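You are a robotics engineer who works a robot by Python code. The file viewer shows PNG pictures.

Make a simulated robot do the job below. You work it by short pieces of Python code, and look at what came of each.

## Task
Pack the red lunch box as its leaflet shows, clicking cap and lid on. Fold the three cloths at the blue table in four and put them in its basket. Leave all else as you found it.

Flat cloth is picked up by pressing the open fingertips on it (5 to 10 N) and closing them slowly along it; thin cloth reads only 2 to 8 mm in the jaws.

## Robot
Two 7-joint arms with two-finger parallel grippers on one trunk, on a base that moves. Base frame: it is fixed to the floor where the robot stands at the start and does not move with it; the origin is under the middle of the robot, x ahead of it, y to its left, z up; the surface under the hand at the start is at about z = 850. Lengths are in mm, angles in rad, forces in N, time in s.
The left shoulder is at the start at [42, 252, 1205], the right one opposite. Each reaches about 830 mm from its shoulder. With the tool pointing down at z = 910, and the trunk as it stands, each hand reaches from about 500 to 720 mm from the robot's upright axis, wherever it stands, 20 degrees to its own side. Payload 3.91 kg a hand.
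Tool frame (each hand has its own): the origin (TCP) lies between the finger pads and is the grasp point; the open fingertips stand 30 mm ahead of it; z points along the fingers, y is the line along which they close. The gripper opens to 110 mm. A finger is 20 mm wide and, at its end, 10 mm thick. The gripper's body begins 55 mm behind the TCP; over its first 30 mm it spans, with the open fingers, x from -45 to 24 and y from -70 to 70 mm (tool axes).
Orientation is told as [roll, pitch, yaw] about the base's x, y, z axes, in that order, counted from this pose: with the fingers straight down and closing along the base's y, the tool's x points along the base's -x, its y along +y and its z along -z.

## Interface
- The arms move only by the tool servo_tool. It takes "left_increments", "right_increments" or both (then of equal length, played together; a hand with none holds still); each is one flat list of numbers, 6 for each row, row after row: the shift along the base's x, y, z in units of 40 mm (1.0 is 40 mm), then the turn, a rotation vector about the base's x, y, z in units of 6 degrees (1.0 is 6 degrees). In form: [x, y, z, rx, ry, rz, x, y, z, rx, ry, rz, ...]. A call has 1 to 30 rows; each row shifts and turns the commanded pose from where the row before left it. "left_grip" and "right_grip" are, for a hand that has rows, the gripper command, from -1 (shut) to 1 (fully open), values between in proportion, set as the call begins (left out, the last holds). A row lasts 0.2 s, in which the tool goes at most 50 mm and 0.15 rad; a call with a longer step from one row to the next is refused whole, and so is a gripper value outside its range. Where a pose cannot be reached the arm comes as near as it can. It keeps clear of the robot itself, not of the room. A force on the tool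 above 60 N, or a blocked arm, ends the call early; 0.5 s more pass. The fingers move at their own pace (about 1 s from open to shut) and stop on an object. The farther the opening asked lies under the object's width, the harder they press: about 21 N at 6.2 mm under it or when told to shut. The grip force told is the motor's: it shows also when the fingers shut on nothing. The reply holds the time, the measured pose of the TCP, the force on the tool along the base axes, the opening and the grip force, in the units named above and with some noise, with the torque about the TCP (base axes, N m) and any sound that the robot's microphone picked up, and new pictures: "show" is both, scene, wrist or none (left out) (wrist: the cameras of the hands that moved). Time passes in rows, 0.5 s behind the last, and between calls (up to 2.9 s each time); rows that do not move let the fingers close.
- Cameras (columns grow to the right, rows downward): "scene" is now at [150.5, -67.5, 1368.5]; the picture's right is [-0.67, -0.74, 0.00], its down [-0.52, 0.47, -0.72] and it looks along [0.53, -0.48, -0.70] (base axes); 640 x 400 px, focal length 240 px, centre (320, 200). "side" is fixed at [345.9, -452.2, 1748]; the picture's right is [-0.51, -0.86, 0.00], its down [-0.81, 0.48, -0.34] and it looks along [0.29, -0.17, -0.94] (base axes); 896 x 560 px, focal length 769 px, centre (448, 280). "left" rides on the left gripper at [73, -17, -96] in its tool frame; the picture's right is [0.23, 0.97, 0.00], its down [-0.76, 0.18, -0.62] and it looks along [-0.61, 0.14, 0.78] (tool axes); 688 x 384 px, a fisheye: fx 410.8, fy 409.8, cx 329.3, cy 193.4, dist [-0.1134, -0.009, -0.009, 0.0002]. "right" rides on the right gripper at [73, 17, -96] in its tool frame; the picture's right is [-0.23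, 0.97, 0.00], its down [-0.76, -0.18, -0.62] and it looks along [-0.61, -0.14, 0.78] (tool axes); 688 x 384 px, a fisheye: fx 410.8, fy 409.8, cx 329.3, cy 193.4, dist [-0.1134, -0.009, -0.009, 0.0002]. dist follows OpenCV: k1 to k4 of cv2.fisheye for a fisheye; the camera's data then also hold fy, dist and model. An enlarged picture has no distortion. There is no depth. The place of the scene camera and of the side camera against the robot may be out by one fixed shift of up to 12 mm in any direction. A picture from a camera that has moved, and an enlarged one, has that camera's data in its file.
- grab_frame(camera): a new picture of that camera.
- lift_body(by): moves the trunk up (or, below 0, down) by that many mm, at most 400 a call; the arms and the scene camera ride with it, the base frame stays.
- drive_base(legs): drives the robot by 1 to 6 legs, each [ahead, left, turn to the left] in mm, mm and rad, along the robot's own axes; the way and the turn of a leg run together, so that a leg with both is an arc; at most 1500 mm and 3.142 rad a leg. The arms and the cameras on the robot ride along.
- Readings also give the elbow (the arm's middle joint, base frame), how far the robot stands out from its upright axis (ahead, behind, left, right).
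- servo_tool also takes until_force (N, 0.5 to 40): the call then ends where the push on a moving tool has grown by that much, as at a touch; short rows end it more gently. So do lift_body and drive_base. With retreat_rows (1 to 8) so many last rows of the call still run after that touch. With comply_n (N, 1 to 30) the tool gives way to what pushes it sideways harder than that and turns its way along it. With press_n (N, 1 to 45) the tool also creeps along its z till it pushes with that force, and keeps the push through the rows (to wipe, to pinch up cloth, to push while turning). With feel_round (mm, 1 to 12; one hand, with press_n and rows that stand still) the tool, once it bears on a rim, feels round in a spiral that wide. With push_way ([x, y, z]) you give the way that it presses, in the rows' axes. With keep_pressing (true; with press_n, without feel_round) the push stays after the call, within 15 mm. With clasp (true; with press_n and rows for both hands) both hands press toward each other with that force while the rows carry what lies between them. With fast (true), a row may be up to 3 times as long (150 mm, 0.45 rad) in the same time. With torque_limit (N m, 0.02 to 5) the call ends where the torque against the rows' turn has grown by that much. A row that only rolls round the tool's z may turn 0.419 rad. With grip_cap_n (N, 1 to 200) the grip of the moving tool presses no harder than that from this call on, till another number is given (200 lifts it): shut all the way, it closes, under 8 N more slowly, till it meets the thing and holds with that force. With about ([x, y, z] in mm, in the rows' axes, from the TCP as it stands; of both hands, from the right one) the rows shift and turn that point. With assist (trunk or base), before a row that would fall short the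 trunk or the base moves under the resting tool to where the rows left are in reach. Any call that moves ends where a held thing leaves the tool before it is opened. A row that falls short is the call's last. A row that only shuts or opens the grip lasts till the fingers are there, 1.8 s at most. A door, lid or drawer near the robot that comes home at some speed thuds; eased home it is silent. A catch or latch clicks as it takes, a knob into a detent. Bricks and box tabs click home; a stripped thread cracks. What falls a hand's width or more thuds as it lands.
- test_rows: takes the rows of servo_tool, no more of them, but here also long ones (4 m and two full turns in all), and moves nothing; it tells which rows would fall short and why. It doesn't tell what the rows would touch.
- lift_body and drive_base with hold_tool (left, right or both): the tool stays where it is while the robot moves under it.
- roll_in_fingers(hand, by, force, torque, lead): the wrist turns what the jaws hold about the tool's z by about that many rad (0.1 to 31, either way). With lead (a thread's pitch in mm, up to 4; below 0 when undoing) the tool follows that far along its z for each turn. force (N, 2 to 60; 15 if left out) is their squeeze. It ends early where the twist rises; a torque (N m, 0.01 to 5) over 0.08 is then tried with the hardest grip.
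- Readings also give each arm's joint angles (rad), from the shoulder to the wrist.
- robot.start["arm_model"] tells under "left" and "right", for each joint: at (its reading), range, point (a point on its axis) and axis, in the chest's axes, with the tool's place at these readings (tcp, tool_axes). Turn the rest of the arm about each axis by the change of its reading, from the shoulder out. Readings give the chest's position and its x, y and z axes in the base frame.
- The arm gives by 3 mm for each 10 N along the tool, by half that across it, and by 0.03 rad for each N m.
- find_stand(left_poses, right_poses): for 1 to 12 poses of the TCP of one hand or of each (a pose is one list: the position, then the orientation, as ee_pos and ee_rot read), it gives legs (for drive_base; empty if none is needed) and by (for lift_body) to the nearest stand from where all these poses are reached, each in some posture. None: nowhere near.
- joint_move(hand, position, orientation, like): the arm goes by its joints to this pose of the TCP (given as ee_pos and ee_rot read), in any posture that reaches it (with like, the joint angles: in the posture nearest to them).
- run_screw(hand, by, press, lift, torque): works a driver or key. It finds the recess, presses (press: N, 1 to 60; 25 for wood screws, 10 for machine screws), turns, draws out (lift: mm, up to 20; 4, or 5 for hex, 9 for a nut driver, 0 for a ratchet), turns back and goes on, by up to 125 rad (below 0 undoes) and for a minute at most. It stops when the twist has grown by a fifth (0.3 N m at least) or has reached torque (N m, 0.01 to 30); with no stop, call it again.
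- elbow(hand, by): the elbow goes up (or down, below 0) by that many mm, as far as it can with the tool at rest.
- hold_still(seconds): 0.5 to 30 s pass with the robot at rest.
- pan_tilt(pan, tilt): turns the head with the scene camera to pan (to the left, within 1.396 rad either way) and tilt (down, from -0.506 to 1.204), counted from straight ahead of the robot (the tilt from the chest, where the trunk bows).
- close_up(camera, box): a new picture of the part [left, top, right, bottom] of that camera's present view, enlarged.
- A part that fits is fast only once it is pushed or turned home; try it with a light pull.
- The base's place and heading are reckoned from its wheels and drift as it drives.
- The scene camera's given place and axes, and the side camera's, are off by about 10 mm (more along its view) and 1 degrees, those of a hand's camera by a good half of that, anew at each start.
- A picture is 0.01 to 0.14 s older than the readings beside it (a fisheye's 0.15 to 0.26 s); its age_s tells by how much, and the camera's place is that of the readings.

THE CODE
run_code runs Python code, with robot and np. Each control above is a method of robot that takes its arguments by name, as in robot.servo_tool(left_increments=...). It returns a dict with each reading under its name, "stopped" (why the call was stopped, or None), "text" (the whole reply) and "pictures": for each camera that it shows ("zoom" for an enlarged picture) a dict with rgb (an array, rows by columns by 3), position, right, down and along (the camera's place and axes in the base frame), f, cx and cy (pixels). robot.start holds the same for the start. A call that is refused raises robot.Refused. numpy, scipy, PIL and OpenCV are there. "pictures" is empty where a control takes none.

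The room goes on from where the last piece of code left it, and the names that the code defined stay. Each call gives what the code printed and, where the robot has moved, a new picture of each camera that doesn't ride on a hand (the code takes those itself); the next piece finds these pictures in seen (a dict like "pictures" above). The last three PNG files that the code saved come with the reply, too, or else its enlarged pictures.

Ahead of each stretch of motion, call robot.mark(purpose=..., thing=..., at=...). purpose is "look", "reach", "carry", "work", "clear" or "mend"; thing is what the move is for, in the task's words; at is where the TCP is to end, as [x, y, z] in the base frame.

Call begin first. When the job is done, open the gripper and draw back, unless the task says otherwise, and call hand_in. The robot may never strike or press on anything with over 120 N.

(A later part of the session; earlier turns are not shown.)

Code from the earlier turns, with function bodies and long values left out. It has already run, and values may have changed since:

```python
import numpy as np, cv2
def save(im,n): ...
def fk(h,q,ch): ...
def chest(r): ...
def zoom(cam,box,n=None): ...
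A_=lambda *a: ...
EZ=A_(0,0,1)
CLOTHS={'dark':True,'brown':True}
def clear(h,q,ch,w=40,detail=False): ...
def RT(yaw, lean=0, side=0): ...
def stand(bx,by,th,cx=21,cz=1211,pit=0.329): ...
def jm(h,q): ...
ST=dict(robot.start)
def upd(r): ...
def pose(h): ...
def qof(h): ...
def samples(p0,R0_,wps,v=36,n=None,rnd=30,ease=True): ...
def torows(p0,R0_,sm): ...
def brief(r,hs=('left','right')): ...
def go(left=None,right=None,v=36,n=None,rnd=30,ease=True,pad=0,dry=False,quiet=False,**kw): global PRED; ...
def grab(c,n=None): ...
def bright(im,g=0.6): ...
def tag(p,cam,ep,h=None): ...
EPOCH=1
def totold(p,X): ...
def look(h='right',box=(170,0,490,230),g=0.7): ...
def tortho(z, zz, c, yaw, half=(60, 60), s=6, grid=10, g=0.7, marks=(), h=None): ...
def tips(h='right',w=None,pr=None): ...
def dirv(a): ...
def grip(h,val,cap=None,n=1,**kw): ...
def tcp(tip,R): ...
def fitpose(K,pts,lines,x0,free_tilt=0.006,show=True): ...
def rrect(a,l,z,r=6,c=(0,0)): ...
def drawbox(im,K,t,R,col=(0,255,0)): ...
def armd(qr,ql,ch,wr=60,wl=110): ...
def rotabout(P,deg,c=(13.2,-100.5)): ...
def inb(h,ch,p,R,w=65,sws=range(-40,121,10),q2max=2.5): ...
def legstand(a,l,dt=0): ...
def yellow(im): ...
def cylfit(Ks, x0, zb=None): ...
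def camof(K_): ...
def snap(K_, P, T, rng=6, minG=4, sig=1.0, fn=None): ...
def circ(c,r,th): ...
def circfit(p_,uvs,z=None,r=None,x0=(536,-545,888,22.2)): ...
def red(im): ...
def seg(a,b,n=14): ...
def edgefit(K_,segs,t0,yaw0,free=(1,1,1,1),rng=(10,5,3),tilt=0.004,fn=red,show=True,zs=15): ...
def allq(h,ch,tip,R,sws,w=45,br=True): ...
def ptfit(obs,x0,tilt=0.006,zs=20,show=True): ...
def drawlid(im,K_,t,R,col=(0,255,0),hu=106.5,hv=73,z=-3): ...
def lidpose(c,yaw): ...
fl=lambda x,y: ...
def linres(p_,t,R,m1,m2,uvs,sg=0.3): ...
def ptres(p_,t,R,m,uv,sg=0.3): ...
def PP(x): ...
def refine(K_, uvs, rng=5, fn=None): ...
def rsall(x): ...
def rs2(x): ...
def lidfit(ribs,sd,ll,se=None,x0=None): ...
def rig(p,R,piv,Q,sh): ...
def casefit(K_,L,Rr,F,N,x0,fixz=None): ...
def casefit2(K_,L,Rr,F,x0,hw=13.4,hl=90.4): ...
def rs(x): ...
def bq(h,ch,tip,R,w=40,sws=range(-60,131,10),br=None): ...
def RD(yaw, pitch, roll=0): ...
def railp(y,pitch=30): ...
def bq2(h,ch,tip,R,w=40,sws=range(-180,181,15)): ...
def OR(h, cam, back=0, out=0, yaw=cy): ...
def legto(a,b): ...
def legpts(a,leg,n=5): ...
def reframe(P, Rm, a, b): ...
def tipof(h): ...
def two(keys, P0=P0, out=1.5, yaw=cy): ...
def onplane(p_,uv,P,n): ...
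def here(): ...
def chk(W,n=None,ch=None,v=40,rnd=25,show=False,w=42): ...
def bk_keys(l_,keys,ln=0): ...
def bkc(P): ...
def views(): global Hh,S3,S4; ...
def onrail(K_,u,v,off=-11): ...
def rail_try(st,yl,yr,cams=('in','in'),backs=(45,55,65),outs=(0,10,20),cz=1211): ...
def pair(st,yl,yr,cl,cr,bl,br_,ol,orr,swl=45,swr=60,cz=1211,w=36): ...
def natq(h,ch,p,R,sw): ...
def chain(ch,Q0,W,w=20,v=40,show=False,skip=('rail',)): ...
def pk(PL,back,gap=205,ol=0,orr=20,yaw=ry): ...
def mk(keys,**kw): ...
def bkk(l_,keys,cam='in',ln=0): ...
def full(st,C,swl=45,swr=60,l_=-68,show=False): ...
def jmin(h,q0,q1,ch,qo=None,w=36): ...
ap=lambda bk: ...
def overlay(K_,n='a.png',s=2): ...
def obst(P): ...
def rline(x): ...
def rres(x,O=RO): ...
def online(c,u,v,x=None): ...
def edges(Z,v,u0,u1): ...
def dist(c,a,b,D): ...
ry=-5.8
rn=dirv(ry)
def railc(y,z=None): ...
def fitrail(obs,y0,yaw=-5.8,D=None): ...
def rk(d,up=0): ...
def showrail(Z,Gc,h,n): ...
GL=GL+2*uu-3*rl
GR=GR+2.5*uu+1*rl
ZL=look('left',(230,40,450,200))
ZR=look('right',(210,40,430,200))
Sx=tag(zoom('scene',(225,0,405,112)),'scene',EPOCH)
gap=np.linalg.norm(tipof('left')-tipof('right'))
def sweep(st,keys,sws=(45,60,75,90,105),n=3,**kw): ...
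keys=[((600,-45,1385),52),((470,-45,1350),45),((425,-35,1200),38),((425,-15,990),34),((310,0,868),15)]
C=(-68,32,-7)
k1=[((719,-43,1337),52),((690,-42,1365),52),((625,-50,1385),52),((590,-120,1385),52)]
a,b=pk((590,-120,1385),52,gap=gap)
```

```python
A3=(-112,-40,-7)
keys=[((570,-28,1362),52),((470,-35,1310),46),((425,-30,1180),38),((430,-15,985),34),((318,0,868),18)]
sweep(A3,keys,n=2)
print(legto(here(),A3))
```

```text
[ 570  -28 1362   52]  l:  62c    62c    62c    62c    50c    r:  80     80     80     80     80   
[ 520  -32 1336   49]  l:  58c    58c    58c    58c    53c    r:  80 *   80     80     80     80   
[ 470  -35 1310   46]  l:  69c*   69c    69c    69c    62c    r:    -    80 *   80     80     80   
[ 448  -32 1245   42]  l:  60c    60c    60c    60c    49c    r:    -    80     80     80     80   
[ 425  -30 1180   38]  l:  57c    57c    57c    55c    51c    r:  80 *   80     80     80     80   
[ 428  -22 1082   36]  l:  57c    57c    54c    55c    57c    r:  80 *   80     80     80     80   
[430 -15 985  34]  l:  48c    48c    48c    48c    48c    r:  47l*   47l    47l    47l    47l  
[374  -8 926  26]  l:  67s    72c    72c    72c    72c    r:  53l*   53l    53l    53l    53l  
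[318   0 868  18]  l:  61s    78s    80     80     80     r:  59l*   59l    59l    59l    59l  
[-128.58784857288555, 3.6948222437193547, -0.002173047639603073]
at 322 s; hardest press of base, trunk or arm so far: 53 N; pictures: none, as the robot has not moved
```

```python
robot.mark(purpose='carry',thing='brown cloth',at=[430,-215,1010])
d=-28*rn+26*EZ
W={h:[(pose(h)[0]+d,pose(h)[1])] for h in('left','right')}
r=go(**W,v=20,grip_cap_n=200)
assert clear('left',qof('left'),chest(ST),5)>30
r=upd(robot.drive_base(legs=[legto(here(),A3)])); brief(r); print(here())
Sx=tag(zoom('scene',(215,0,415,125)),'scene',EPOCH); save(bright(Sx['rgb'],0.7),'c.png')
save(bright(grab('left')['rgb'],0.7),'a.png'); save(bright(grab('right')['rgb'],0.7),'b.png')
```

```text
t 322.8 stopped: None
  left [667.8, -38.7, 1380.9] [-51.3   0.1  84.4] w 1.8 gf 12.9 F [0.2, -0.5, -0.9] T [0.04, -0.08, 0.04] sw 54 [ 2.72  0.23 -2.01  1.19 -1.47  1.13 -0.61] {'cab': 62, 'rail': 69, 'self': 77}
  right [654.1, -248.6, 1383.4] [ 53.4  12.  -79.9] w 2.1 gf 21.1 F [-0.2, 1.3, 0.1] T [-0.12, 0.0, -0.16] sw 62 [ 2.69  0.4  -2.02  1.22 -1.16  0.84 -0.96] {'rail': 66}
  * left joints allow a turn about the tool's z of : [2.269, -3.665]
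  * right joints allow a turn about the tool's z of : [4.189, -2.094]
  * hardest press of base, trunk or arm so far : 53 N
  * stops so far : 2
t 324.7 stopped: None
  left [543.4, -19.4, 1380.5] [-51.2   0.1  84.5] w 1.8 gf 12.4 F [0.1, -0.5, -0.5] T [0.02, -0.04, 0.03] sw 54 [ 2.72  0.23 -2.01  1.18 -1.47  1.13 -0.61] {'cab': 59, 'self': 77}
  right [529.5, -228.9, 1382.1] [ 53.3  12.  -79.8] w 2.1 gf 21.6 F [-0.1, 1.4, -0.1] T [-0.12, -0.01, -0.17] sw 62 [ 2.69  0.4  -2.02  1.22 -1.16  0.84 -0.96] {}
  * hardest press of base, trunk or arm so far : 53 N
  * stops so far : 2
(-106.7, -40.7, np.float64(-6.7609019825437136))
at 325 s; hardest press of base, trunk or arm so far: 53 N; pictures: scene, side, c.png, a.png, b.png
```

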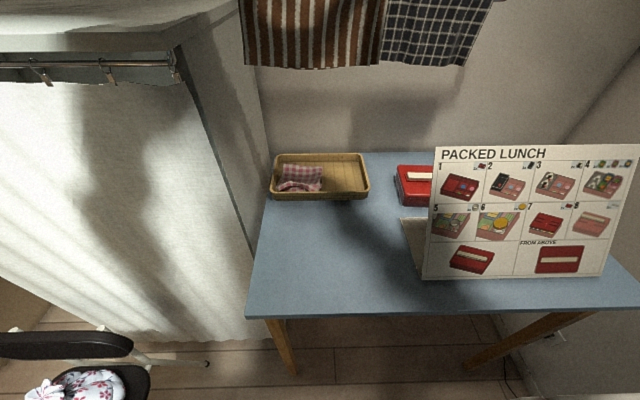

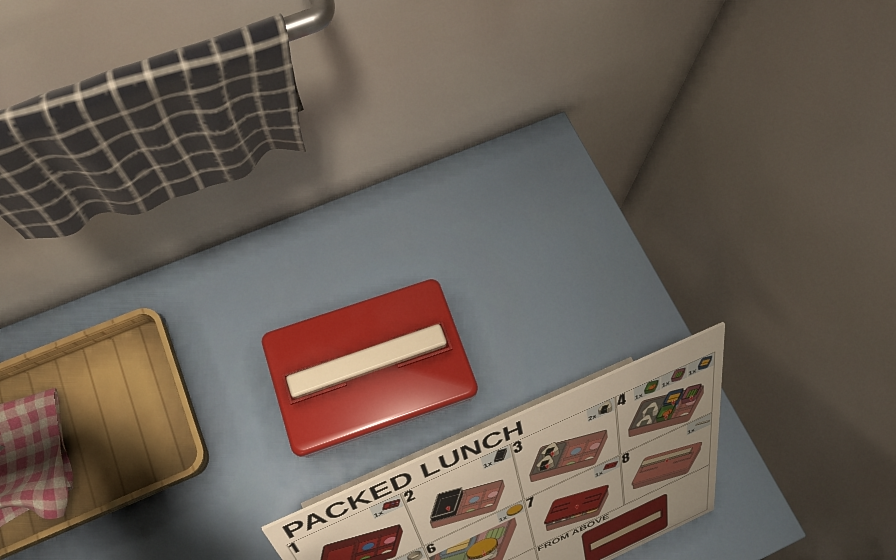

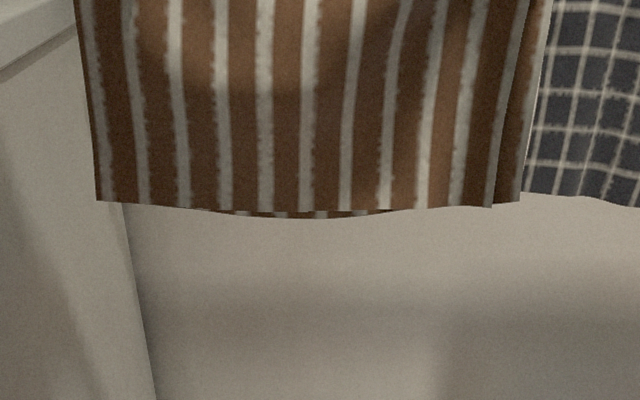

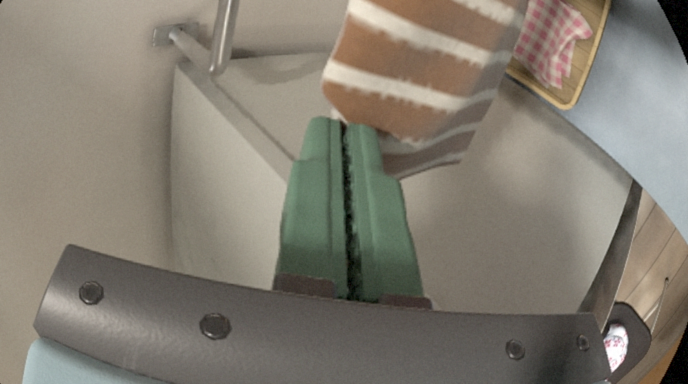

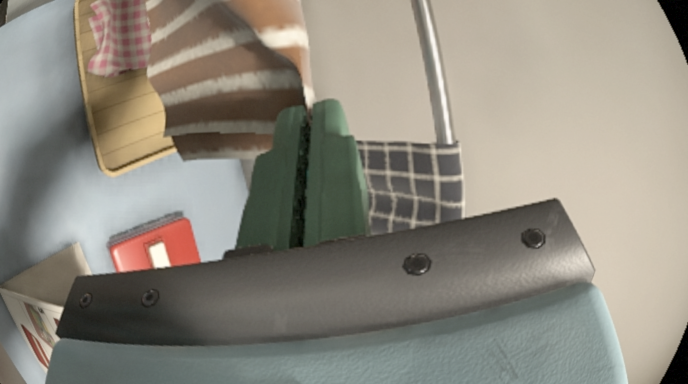

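```python
tl_,tr_=tipof('left'),tipof('right'); print(tl_,tr_)
for uv in[(97,200),(300,212),(300,218),(492,208),(519,201)]:
    print(uv,[onplane(camof(Sx),uv,tl_+o*rn,rn).round() for o in(-5,15)])
keys=[((565,-22,1360),51),((450,-30,1290),42),((370,-20,1130),28),((312,-2,985),15),((335,-4,960),17),((425,-12,868),22)]
sweep(here(),keys,n=2)
```

```text
[ 566.6556669   -21.69592166 1361.68769815] [ 552.50825574 -220.96694484 1364.5589965 ]
(97, 200) [array([ 566.,   21., 1256.]), array([ 586.,   24., 1251.])]
(300, 212) [array([ 554.,  -96., 1249.]), array([ 574.,  -98., 1244.])]
(300, 218) [array([ 554.,  -96., 1246.]), array([ 574.,  -98., 1240.])]
(492, 208) [array([ 543., -209., 1251.]), array([ 562., -215., 1245.])]
(519, 201) [array([ 541., -225., 1255.]), array([ 560., -231., 1249.])]
[ 565  -22 1360   51]  l:  58c    58c    58c    58c    51c    r:  80     80     80     80     80   
[ 508  -26 1325   46]  l:  51c*   51c    51c    51c    51c    r:  80 *   80     80     80     80   
[ 450  -30 1290   42]  l:  65c*   65c    65c    65c    62c*   r:    -    80 *   80     80     80   
[ 410  -25 1210   35]  l:  55c*   55c    55c    55c    55c*   r:    -    80     80     80     80   
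[ 370  -20 1130   28]  l:  75c    75c    75c    71c    67c*   r:  80 *   80     80     80     80   
[ 341  -11 1058   22]  l:  80     80     80     77c    80     r:  80 *   80     80     80     80   
[312  -2 985  15]  l:  78s    80     80     80     80     r:  80 *   80     80     80     80   
[324  -3 972  16]  l:  75s    80     80     80     80     r:  80 *   80     80     80     80   
[335  -4 960  17]  l:  73s    80     80     80     80     r:  79l*   79l    79l    79l    79l  
[380  -8 914  20]  l:  58c    58c    58c    58c    58c    r:  41l*   42l    42l    42l    42l  
[425 -12 868  22]  l:  38c    38c    38c    38c    38c    r:  35l*   35l    35l    35l    35l
at 325 s; hardest press of base, trunk or arm so far: 53 N; pictures: none, as the robot has not moved
```

```python
ry=-6.5
keys=[((450,-30,1290),42),((370,-20,1130),28),((316,-3,990),15)]
W=mk(keys,gap=202,yaw=ry); Q=chk(W,w=3)
a={h+'_increments':torows(*pose(h),samples(*pose(h),W[h],40,15,30)) for h in W}
print(robot.test_rows(**a)['text'])
```

```text
left n 14 err 0 min {'cab': 51, 'self': 80} jm 0.15 end [ 2.5   0.34 -2.21  2.15 -1.57  0.97  0.13] sw 51
right n 14 err 0 min {} jm 0.08 end [ 2.59  0.61 -2.43  2.26 -1.64  0.54 -0.06] sw 51
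  arms 39
every row is in reach
at 327 s; hardest press of base, trunk or arm so far: 53 N; pictures: scene, side
```

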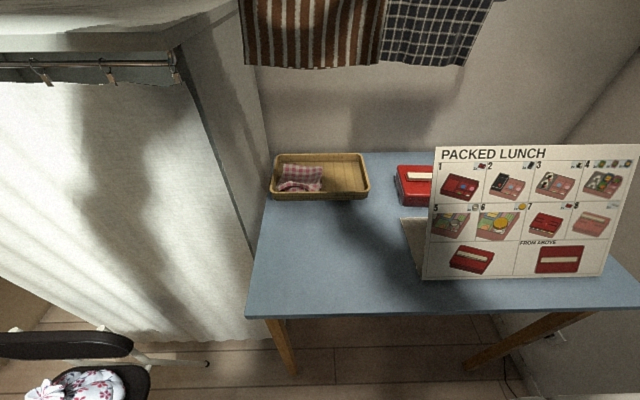

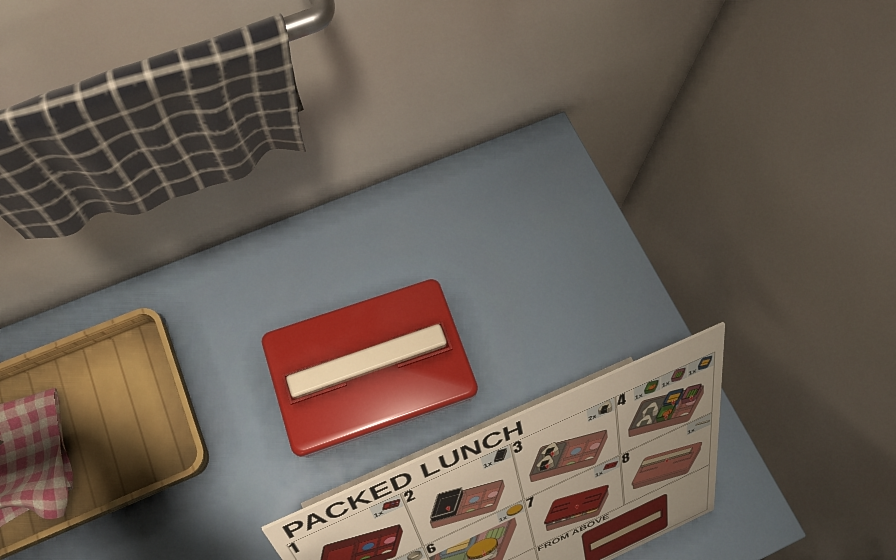

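```python
robot.mark(purpose='carry',thing='brown cloth',at=[float(x) for x in W['right'][-1][0].round()])
r=go(**W,n=17,pad=2)
Sx=tag(zoom('scene',(220,170,420,295)),'scene',EPOCH); save(bright(Sx['rgb'],0.7),'c.png')
KL=tag(grab('left'),'left',EPOCH); KR=tag(grab('right'),'right',EPOCH)
save(bright(KL['rgb'],0.7),'a.png'); save(bright(KR['rgb'],0.7),'b.png'); print(tipof('left'),tipof('right'))
```

```text
t 330.8 stopped: None
  left [306.8, -1.7, 1019.5] [-15.3  -0.2  83.8] w 1.6 gf 12.7 F [0.0, -0.4, -0.2] T [0.04, -0.01, 0.01] sw 64 [ 2.32  0.44 -2.02  2.15 -1.66  1.18  0.13] {}
  right [283.1, -212.5, 1017.7] [ 16.2  19.2 -91. ] w 2.1 gf 21.8 F [0.2, 0.8, -0.1] T [-0.09, 0.0, -0.04] sw 69 [ 2.32  0.78 -2.11  2.26 -1.72  0.83 -0.1 ] {}
  * left_mean force : [0.14, -0.42, -0.44]
  * right_mean force : [0.06, 0.77, -0.15]
  * left joints allow a turn about the tool's z of : [3.142, -2.793]
  * right joints allow a turn about the tool's z of : [3.142, -2.967]
  * hardest press of base, trunk or arm so far : 53 N
  * stops so far : 2
[314.67856482  -2.46526757 990.56312764] [ 291.6100516  -203.17152493  990.48679411]
at 331 s; hardest press of base, trunk or arm so far: 53 N; pictures: scene, side, c.png, a.png, b.png
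```

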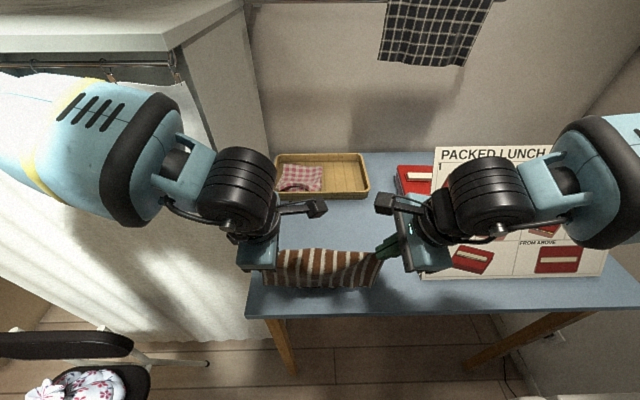

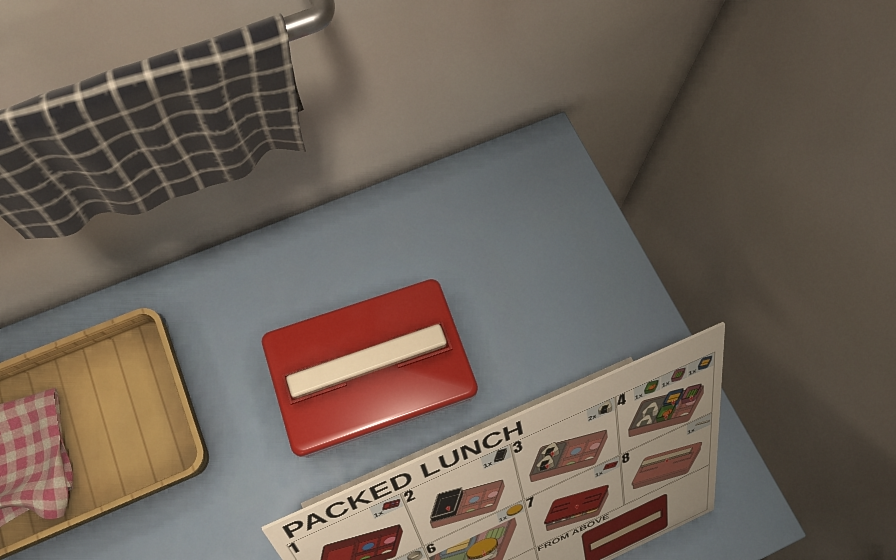

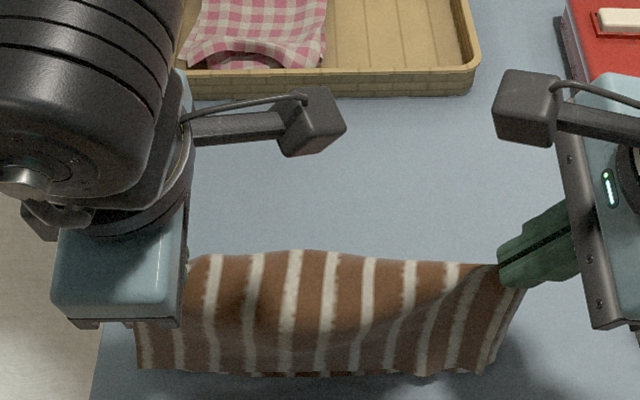

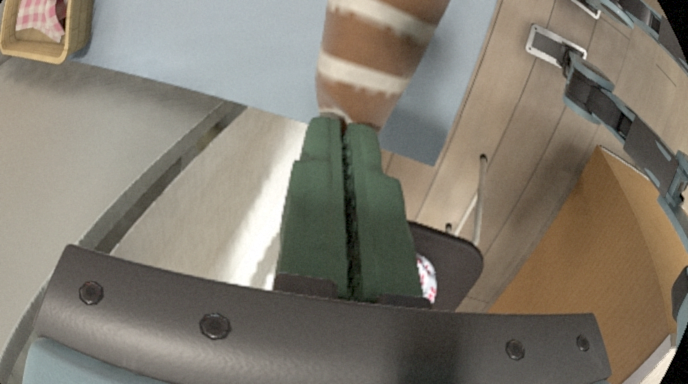

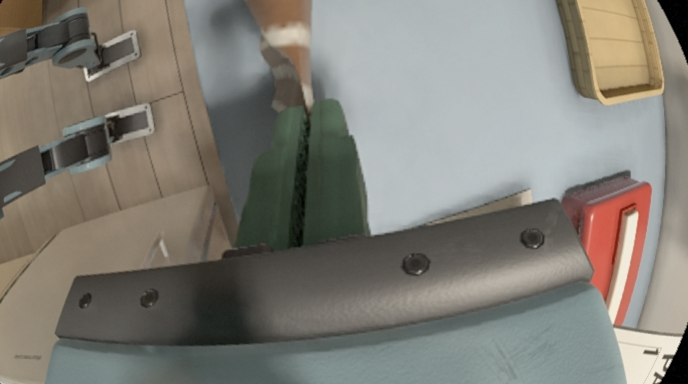

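```python
keys=[((320,-3,966),15),((352,-6,941),17),((405,-11,890),20),((426,-12,866),20)]
W=mk(keys,gap=202,yaw=ry); Q=chk(W,w=3)
robot.mark(purpose='work',thing='brown cloth',at=[float(x) for x in W['right'][-1][0].round()])
r=go(**W,v=22,rnd=15,pad=1)
Sx=tag(zoom('scene',(220,170,420,295)),'scene',EPOCH); save(bright(Sx['rgb'],0.7),'c.png')
KL=tag(grab('left'),'left',EPOCH); KR=tag(grab('right'),'right',EPOCH)
save(bright(KL['rgb'],0.7),'a.png'); save(bright(KR['rgb'],0.7),'b.png'); print(tipof('left'),tipof('right'))
```

```text
left n 6 err 0 min {'cab': 37, 'self': 77, 'table': 78} jm 0.38 end [ 2.04  0.33 -2.17  1.73 -1.92  0.97  0.  ] sw 62
right n 6 err 0 min {'leaf': 33, 'table': 64} jm 0.27 end [ 2.01  0.59 -2.18  1.8  -1.91  0.58 -0.23] sw 64
  arms 42
t 333.5 stopped: None
  left [416.4, -11.0, 894.3] [-19.6   0.1  83.3] w 1.6 gf 12.5 F [0.2, -0.2, 0.0] T [0.02, 0.01, 0.01] sw 62 [ 2.04  0.34 -2.16  1.73 -1.91  0.97 -0.02] {'cab': 37, 'table': 78, 'self': 77}
  right [393.8, -222.2, 892.9] [ 21.1  18.7 -89.3] w 2.1 gf 20.6 F [-0.1, 0.8, 0.4] T [-0.12, -0.01, -0.06] sw 64 [ 2.02  0.59 -2.18  1.8  -1.9   0.58 -0.24] {'leaf': 33, 'table': 65}
  * left joints allow a turn about the tool's z of : [3.142, -3.84]
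  * right joints allow a turn about the tool's z of : [3.491, -2.967]
  * hardest press of base, trunk or arm so far : 53 N
  * stops so far : 2
[426.386025   -12.22857645 866.03748234] [ 404.48600574 -213.10887359  866.38282251]
at 334 s; hardest press of base, trunk or arm so far: 53 N; pictures: scene, side, c.png, a.png, b.png
```

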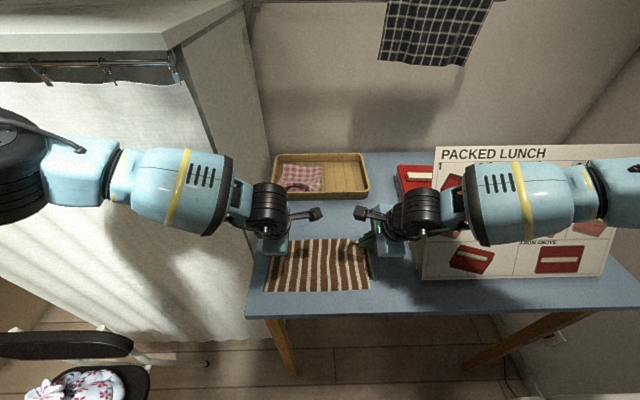

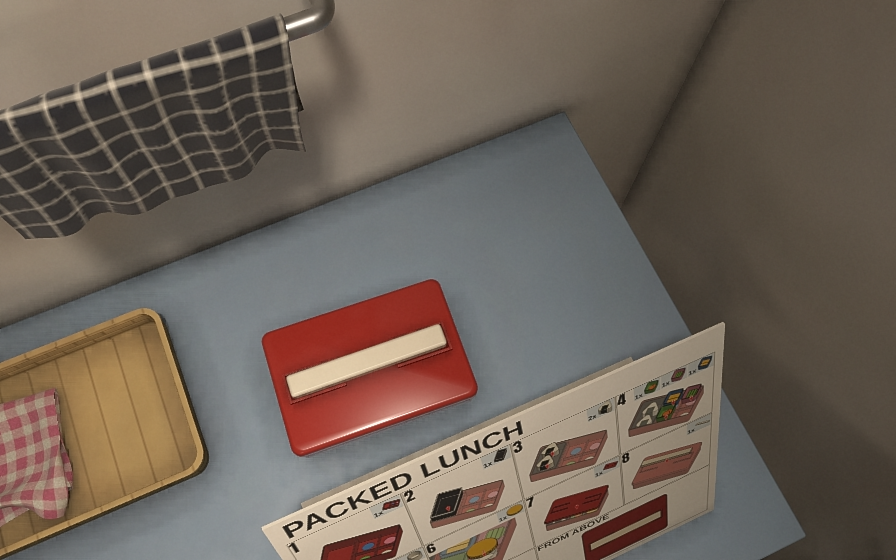

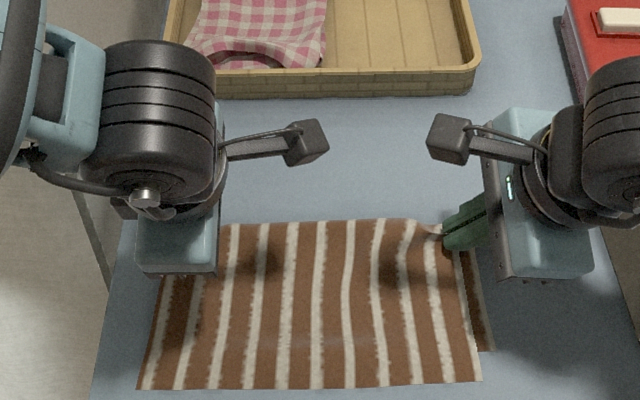

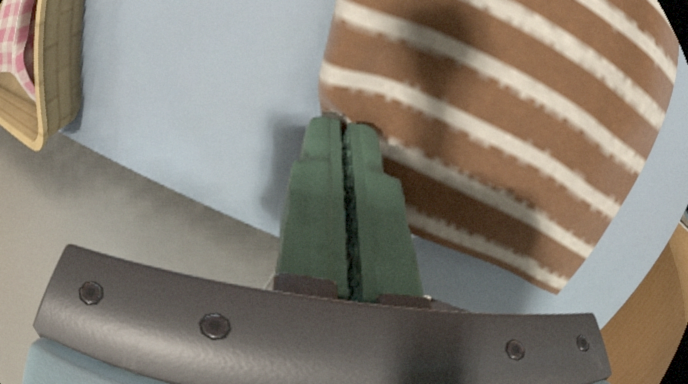

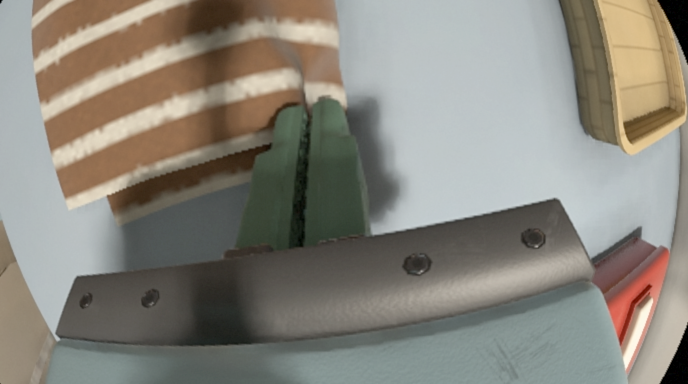

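```python
W=mk([((441,-13,865),22)],gap=202,yaw=ry); Q=chk(W,w=20)
r=go(**W,n=3,pad=1)
Sx=tag(zoom('scene',(220,170,420,295)),'scene',EPOCH); save(bright(Sx['rgb'],0.7),'c.png')
KR=look('right',(0,0,400,280)); im=tortho(KR,856,(360,-200),ry,(100,100),4,20,marks=tips('right')); save(im,'b.png')
im=tortho(Sx,856,(370,-110),ry,(110,170),3,20); save(im,'a.png')
```

```text
left n 1 err 0 min {'cab': 35, 'table': 74, 'self': 76} jm 0.40 end [ 2.04  0.33 -2.17  1.7  -1.96  0.96 -0.  ] sw 62
right n 1 err 0 min {'leaf': 29, 'table': 61} jm 0.39 end [ 2.01  0.58 -2.18  1.76 -1.94  0.56 -0.23] sw 64
  arms 42
t 334.5 stopped: None
  left [429.8, -11.4, 892.8] [-22.1   0.1  83.3] w 1.6 gf 12.1 F [-0.2, -0.6, -0.4] T [0.07, -0.04, 0.03] sw 62 [ 2.03  0.33 -2.17  1.7  -1.96  0.96 -0.  ] {'cab': 35, 'table': 73, 'self': 77}
  right [405.7, -223.0, 891.4] [ 23.1  18.4 -89.1] w 2.1 gf 20.6 F [-0.2, 0.9, 0.5] T [-0.12, 0.0, -0.07] sw 64 [ 2.    0.58 -2.17  1.76 -1.94  0.57 -0.22] {'leaf': 29, 'table': 60}
  * left joints allow a turn about the tool's z of : [3.142, -3.84]
  * right joints allow a turn about the tool's z of : [3.491, -3.142]
  * hardest press of base, trunk or arm so far : 53 N
  * stops so far : 2
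at 334 s; hardest press of base, trunk or arm so far: 53 N; pictures: scene, side, c.png, b.png, a.png
```

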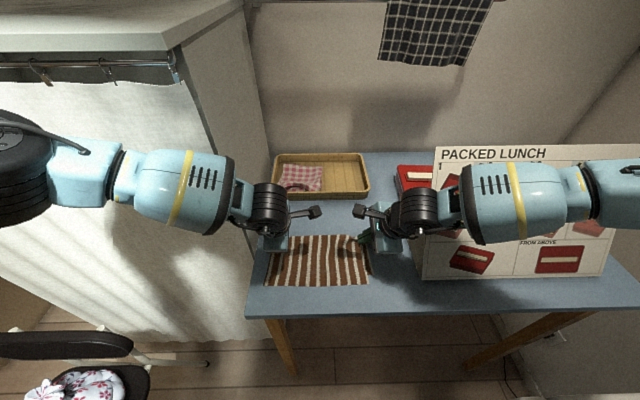

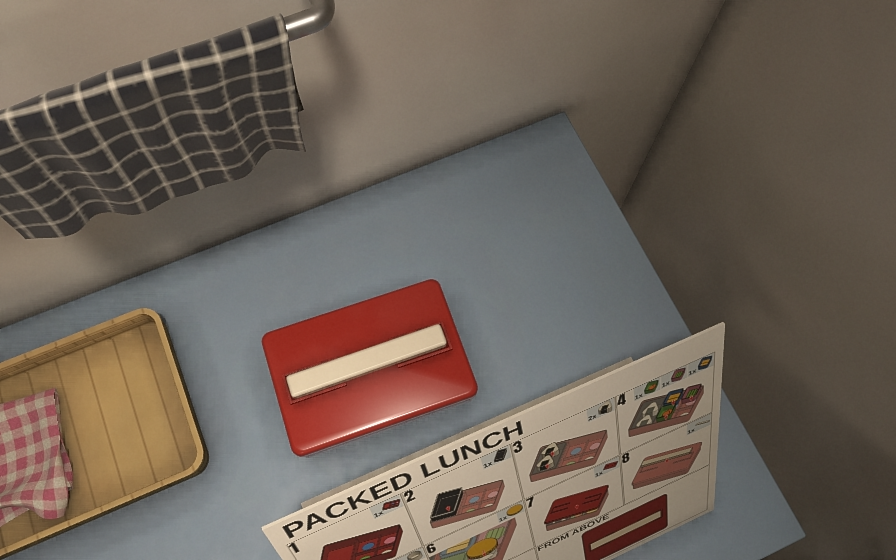

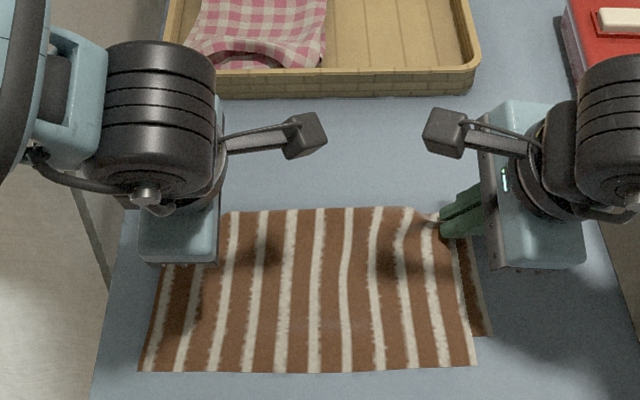

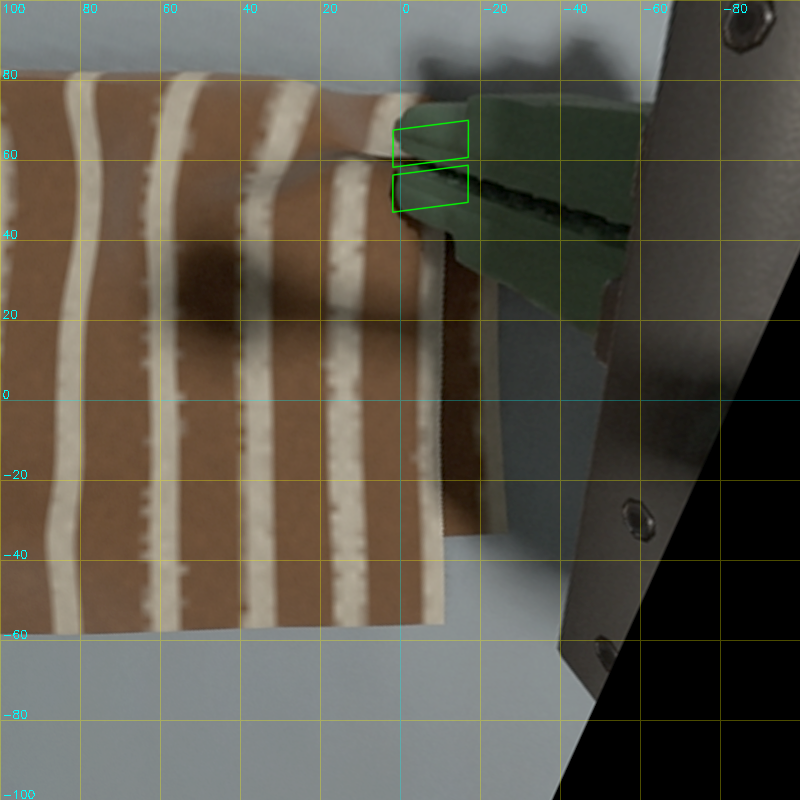

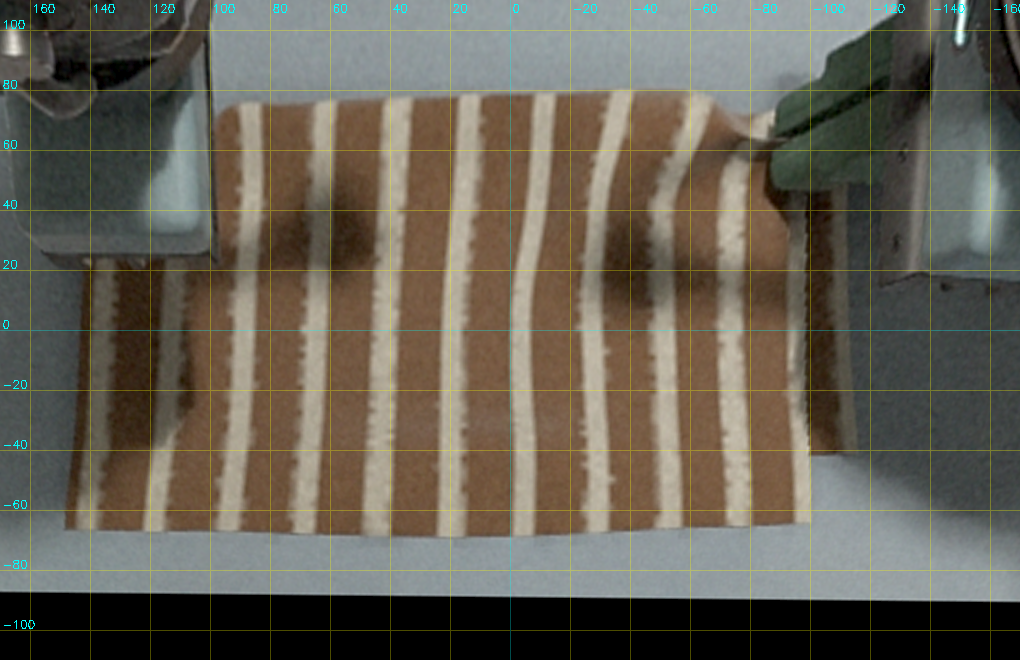

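```python
def bsweep(st,l_,keys,sws=(45,55,65,75),cam='in',ln=0):
    ch=stand(*st); s=''
    for sw in sws:
        m=99;mk_='';q4=9
        for pr in bkk(l_,keys,cam,ln):
            q=natq('right',ch,*pr,sw)
            if q is None: m=-99;break
            d=clear('right',q,ch,10,True); d.pop('table',None); q4=min(q4,q[3])
            if d and min(d.values())<m: mk_=min(d,key=d.get); m=d[mk_]
        s+=' | sw%d %3d %-4s q4 %.2f'%(sw,m,mk_,q4)
    print(st,l_,s)
bkeys=[(-80,275,25),(-55,215,28),(55,110,45),(20,80,36),(-35,14,25)]
for st in[(-60,40,-7),(-40,50,-7),(-20,50,-7),(5,50,-7),(-40,80,-7),(-40,50,-12),(-20,60,-14),(-60,80,-12)]:
    bsweep(st,-72,bkeys)
bsweep((-40,50,-7),-72,bkeys,ln=-8)
```

```text
(-60, 40, -7) -72  | sw45  44 self q4 0.59 | sw55  39 leaf q4 0.59 | sw65  33 leaf q4 0.59 | sw75  28 leaf q4 0.59
(-40, 50, -7) -72  | sw45  41 leaf q4 0.83 | sw55  31 leaf q4 0.83 | sw65  24 leaf q4 0.83 | sw75  19 leaf q4 0.83
(-20, 50, -7) -72  | sw45  36 leaf q4 1.00 | sw55  25 leaf q4 1.00 | sw65  16 leaf q4 1.00 | sw75  10 leaf q4 1.00
(5, 50, -7) -72  | sw45  33 leaf q4 1.18 | sw55  19 leaf q4 1.18 | sw65   8 leaf q4 1.18 | sw75  -2 leaf q4 1.18
(-40, 80, -7) -72  | sw45  46 leaf q4 0.83 | sw55  37 leaf q4 0.83 | sw65  31 leaf q4 0.83 | sw75  25 leaf q4 0.83
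(-40, 50, -12) -72  | sw45  34 self q4 0.55 | sw55  37 self q4 0.55 | sw65  36 leaf q4 0.55 | sw75  32 leaf q4 0.55
(-20, 60, -14) -72  | sw45  37 self q4 0.71 | sw55  38 leaf q4 0.71 | sw65  32 leaf q4 0.71 | sw75  27 leaf q4 0.71
(-60, 80, -12) -72  | sw45 -99 self q4 0.97 | sw55 -99 self q4 0.97 | sw65 -99 self q4 0.97 | sw75 -99 self q4 0.97
(-40, 50, -7) -72  | sw45  46 self q4 0.77 | sw55  51 self q4 0.77 | sw65  49 leaf q4 0.77 | sw75  43 leaf q4 0.77
at 334 s; hardest press of base, trunk or arm so far: 53 N; pictures: none, as the robot has not moved
```

```python
cy=ry; cx_=dirv(cy); cy_=dirv(cy+90); Rp=RT(cy+180,0)
Pp=A_(360,-200,0)+10*cx_+6*cy_; print(Pp)
pL,RL_=pose('left'); pR,RR_=pose('right'); Rk=OR('left','in',5,0,cy)
W={'left':[(pL+A_(-3,0,30),RL_),(pL+A_(-60,15,85),RL_),(tcp((265,100,1000),Rk),Rk)],
   'right':[(pR+A_(-3,0,30),RR_),(pR+A_(-15,10,62),OR('right','in',15,12,cy-15)),(tcp(Pp+915*EZ,Rp),Rp)]}
Q=chk(W,w=44,v=36)
C=(-45,55,-7)
print([clear('left',Q['left'][-1],stand(*s_),44,True) for s_ in legpts(here(),legto(here(),C),3)])
```

```text
[ 370.61493784 -195.170601      0.        ]
left n 17 err 0 min {'cab': 35, 'self': 77} jm 0.16 end [ 2.42  0.78 -2.09  2.35 -1.49  1.22 -0.09] sw 68
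right n 17 err 0 min {'leaf': 34, 'table': 78} jm 0.40 end [ 2.1   0.37 -2.06  1.63 -1.39  1.16  1.18] sw 66
  arms 29
[{}, {}, {'cab': 67}]
at 334 s; hardest press of base, trunk or arm so far: 53 N; pictures: none, as the robot has not moved
```

```python
robot.mark(purpose='clear',thing='brown cloth',at=[265,100,1030])
r=upd(robot.servo_tool(left_increments=[0.]*6,right_increments=[0.]*6,left_grip=22/55-1,right_grip=22/55-1))
Pp=A_(360,-200,0)+15*cx_+7*cy_
W['right'][-1]=(tcp(Pp+905*EZ,Rp),Rp)
robot.mark(purpose='reach',thing='brown cloth',at=[float(Pp[0]),float(Pp[1]),886])
r=go(**W,v=38,pad=1)
Z=look('right',(130,0,530,280)); im=tortho(Z,857,Pp,cy,(100,100),4,20,marks=tips('right',44)); save(im,'b.png')
Sx=tag(zoom('scene',(220,170,420,295)),'scene',EPOCH); save(bright(Sx['rgb'],0.7),'c.png')
```

```text
t 338.7 stopped: None
  left [261.8, 99.9, 1029.7] [-5.1  0.  83.6] w 21.6 gf 0.0 F [0.2, -0.4, -0.5] T [0.05, 0.03, -0.01] sw 67 [ 2.43  0.77 -2.1   2.35 -1.49  1.21 -0.09] {}
  right [374.7, -194.3, 932.9] [1.000e-01 1.000e-01 1.738e+02] w 22.1 gf 0.0 F [0.0, 0.4, -0.2] T [-0.05, -0.01, -0.01] sw 65 [ 2.08  0.35 -2.07  1.6  -1.4   1.13  1.16] {'leaf': 64, 'self': 79}
  * left joints allow a turn about the tool's z of : [2.793, -3.142]
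  * right joints allow a turn about the tool's z of : [1.92, -4.189]
  * hardest press of base, trunk or arm so far : 53 N
  * stops so far : 2
at 339 s; hardest press of base, trunk or arm so far: 53 N; pictures: scene, side, b.png, c.png
```

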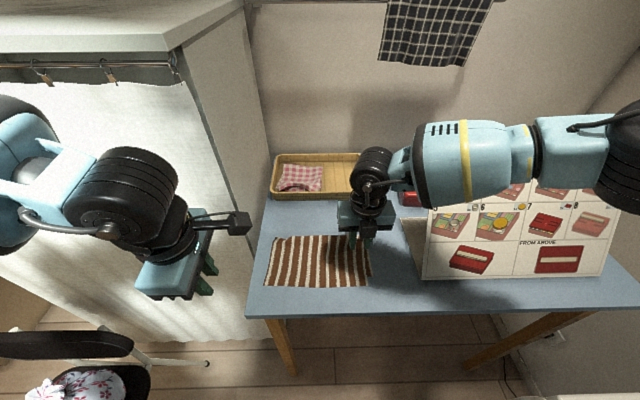

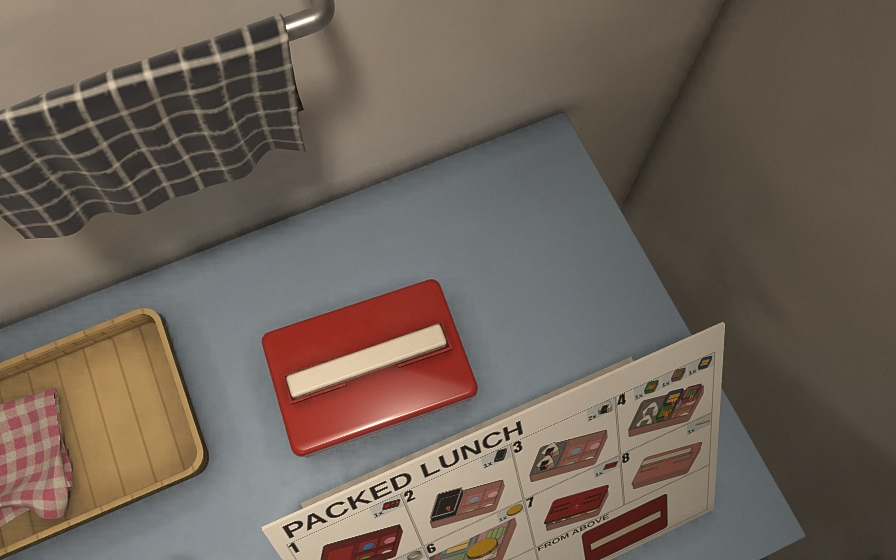

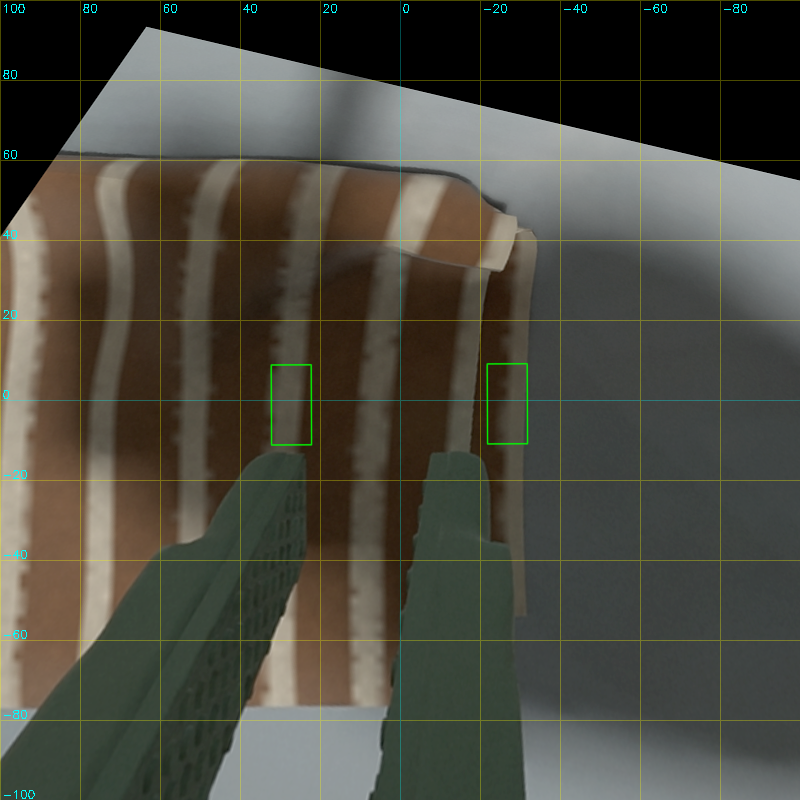

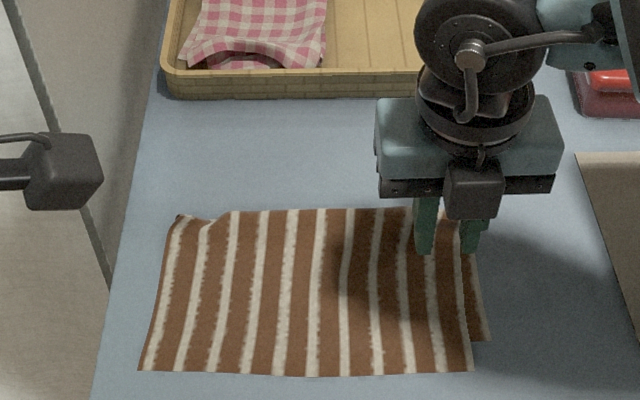

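```python
Pp2=Pp-6*cx_+0.5*cy_
r=go(right=[(tcp(Pp2+880*EZ,Rp),Rp),(tcp(Pp2+864*EZ,Rp),Rp)],v=16,rnd=10,right_grip=44/55-1)
r=upd(robot.servo_tool(right_increments=[0.]*6*5,press_n=7)); brief(r,('right',))
Z=look('right',(170,0,490,230)); im=tortho(Z,856,Pp,cy,(60,60),6,10,marks=tips('right')); save(im,'b.png')
```

```text
t 339.7 stopped: None
  right [369.8, -193.9, 893.7] [-1.000e-01  1.000e-01  1.734e+02] w 44.2 gf 0.1 F [0.0, 0.3, -0.3] T [-0.03, 0.01, -0.01] sw 65 [ 2.01  0.34 -2.1   1.58 -1.46  1.08  1.19] {'leaf': 61, 'self': 78}
  * right joints allow a turn about the tool's z of : [1.92, -4.189]
  * hardest press of base, trunk or arm so far : 53 N
  * stops so far : 2
t 341.0 stopped: None
  right [370.3, -193.4, 886.8] [0.000e+00 1.000e-01 1.734e+02] w 44.2 gf 0.1 F [-1.3, -1.2, 8.6] T [-0.11, 0.03, 0.0] sw 65 [ 1.99  0.33 -2.1   1.57 -1.47  1.07  1.19] {'leaf': 62, 'self': 78}
  * left_mean force : [0.18, -0.29, -0.38]
  * right_mean force : [-0.35, -0.21, 3.53]
  * right joints allow a turn about the tool's z of : [1.745, -4.189]
  * hardest press of base, trunk or arm so far : 53 N
  * stops so far : 2
at 341 s; hardest press of base, trunk or arm so far: 53 N; pictures: scene, side, b.png
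```

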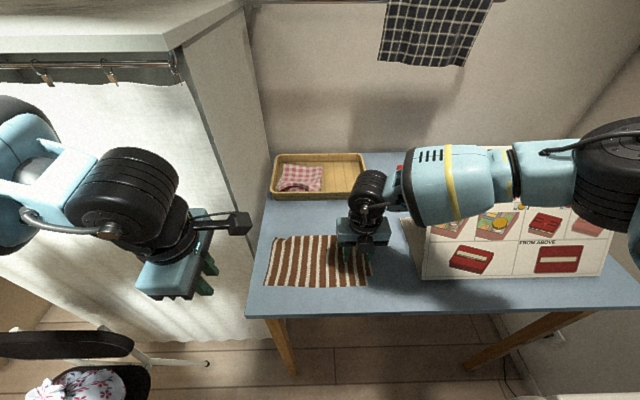

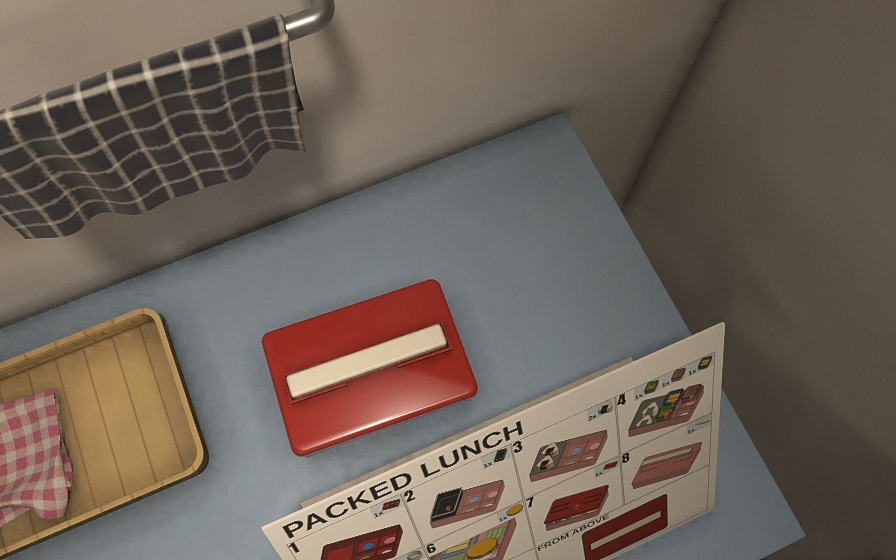

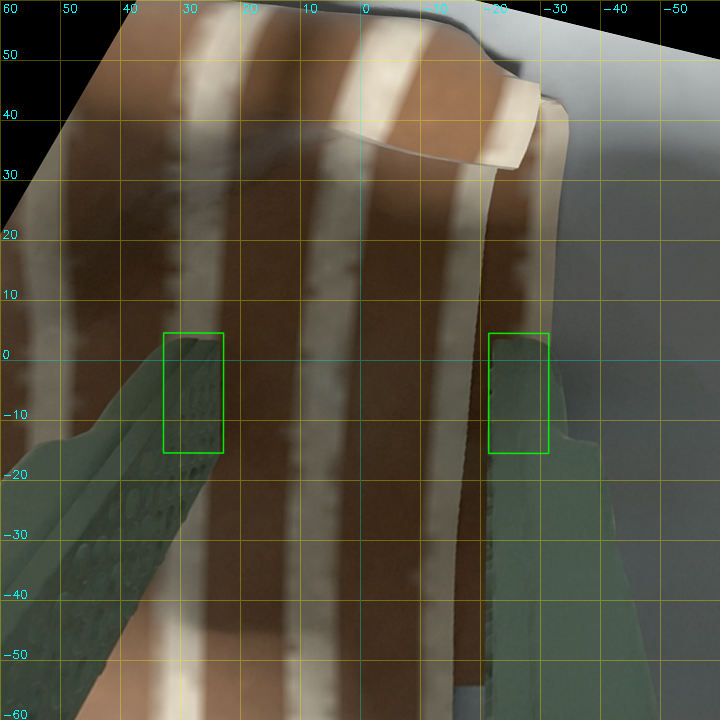

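```python
robot.mark(purpose='work',thing='brown cloth',at=[370,-193,887])
r=grip('right',-1,cap=7.5,n=1,press_n=7)
Z=look('right',(170,0,490,230)); save(bright(Z['rgb'],0.7),'a.png')
assert ST['right_width']>1.5
robot.mark(purpose='carry',thing='brown cloth',at=[375,-150,1010])
r=go(right=[(tcp((372,-182,910),Rp),Rp),(tcp((375,-150,980),RT(177,0)),RT(177,0))],v=26,pad=1,grip_cap_n=200)
save(bright(grab('right')['rgb'],0.7),'b.png')
Sx=tag(zoom('scene',(220,170,420,295)),'scene',EPOCH); save(bright(Sx['rgb'],0.7),'c.png')
```

```text
t 344.3 stopped: None
  right [370.8, -193.1, 886.9] [ -0.3   0.3 173.3] w 3.2 gf 7.7 F [-0.3, -0.4, 6.6] T [-0.05, 0.02, -0.02] sw 65 [ 1.99  0.34 -2.1   1.57 -1.47  1.07  1.19] {'leaf': 61, 'self': 78}
  * right joints allow a turn about the tool's z of : [1.745, -4.189]
  * hardest press of base, trunk or arm so far : 53 N
  * stops so far : 2
t 346.2 stopped: None
  right [374.4, -150.4, 1006.8] [  0.2  -0.3 177.1] w 2.8 gf 6.2 F [-0.1, 0.2, -0.3] T [-0.02, -0.01, -0.01] sw 68 [ 2.16  0.28 -1.95  1.58 -1.31  1.28  1.14] {'self': 69}
  * right joints allow a turn about the tool's z of : [1.92, -4.189]
  * hardest press of base, trunk or arm so far : 53 N
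  * stops so far : 2
at 346 s; hardest press of base, trunk or arm so far: 53 N; pictures: scene, side, a.png, b.png, c.png
```

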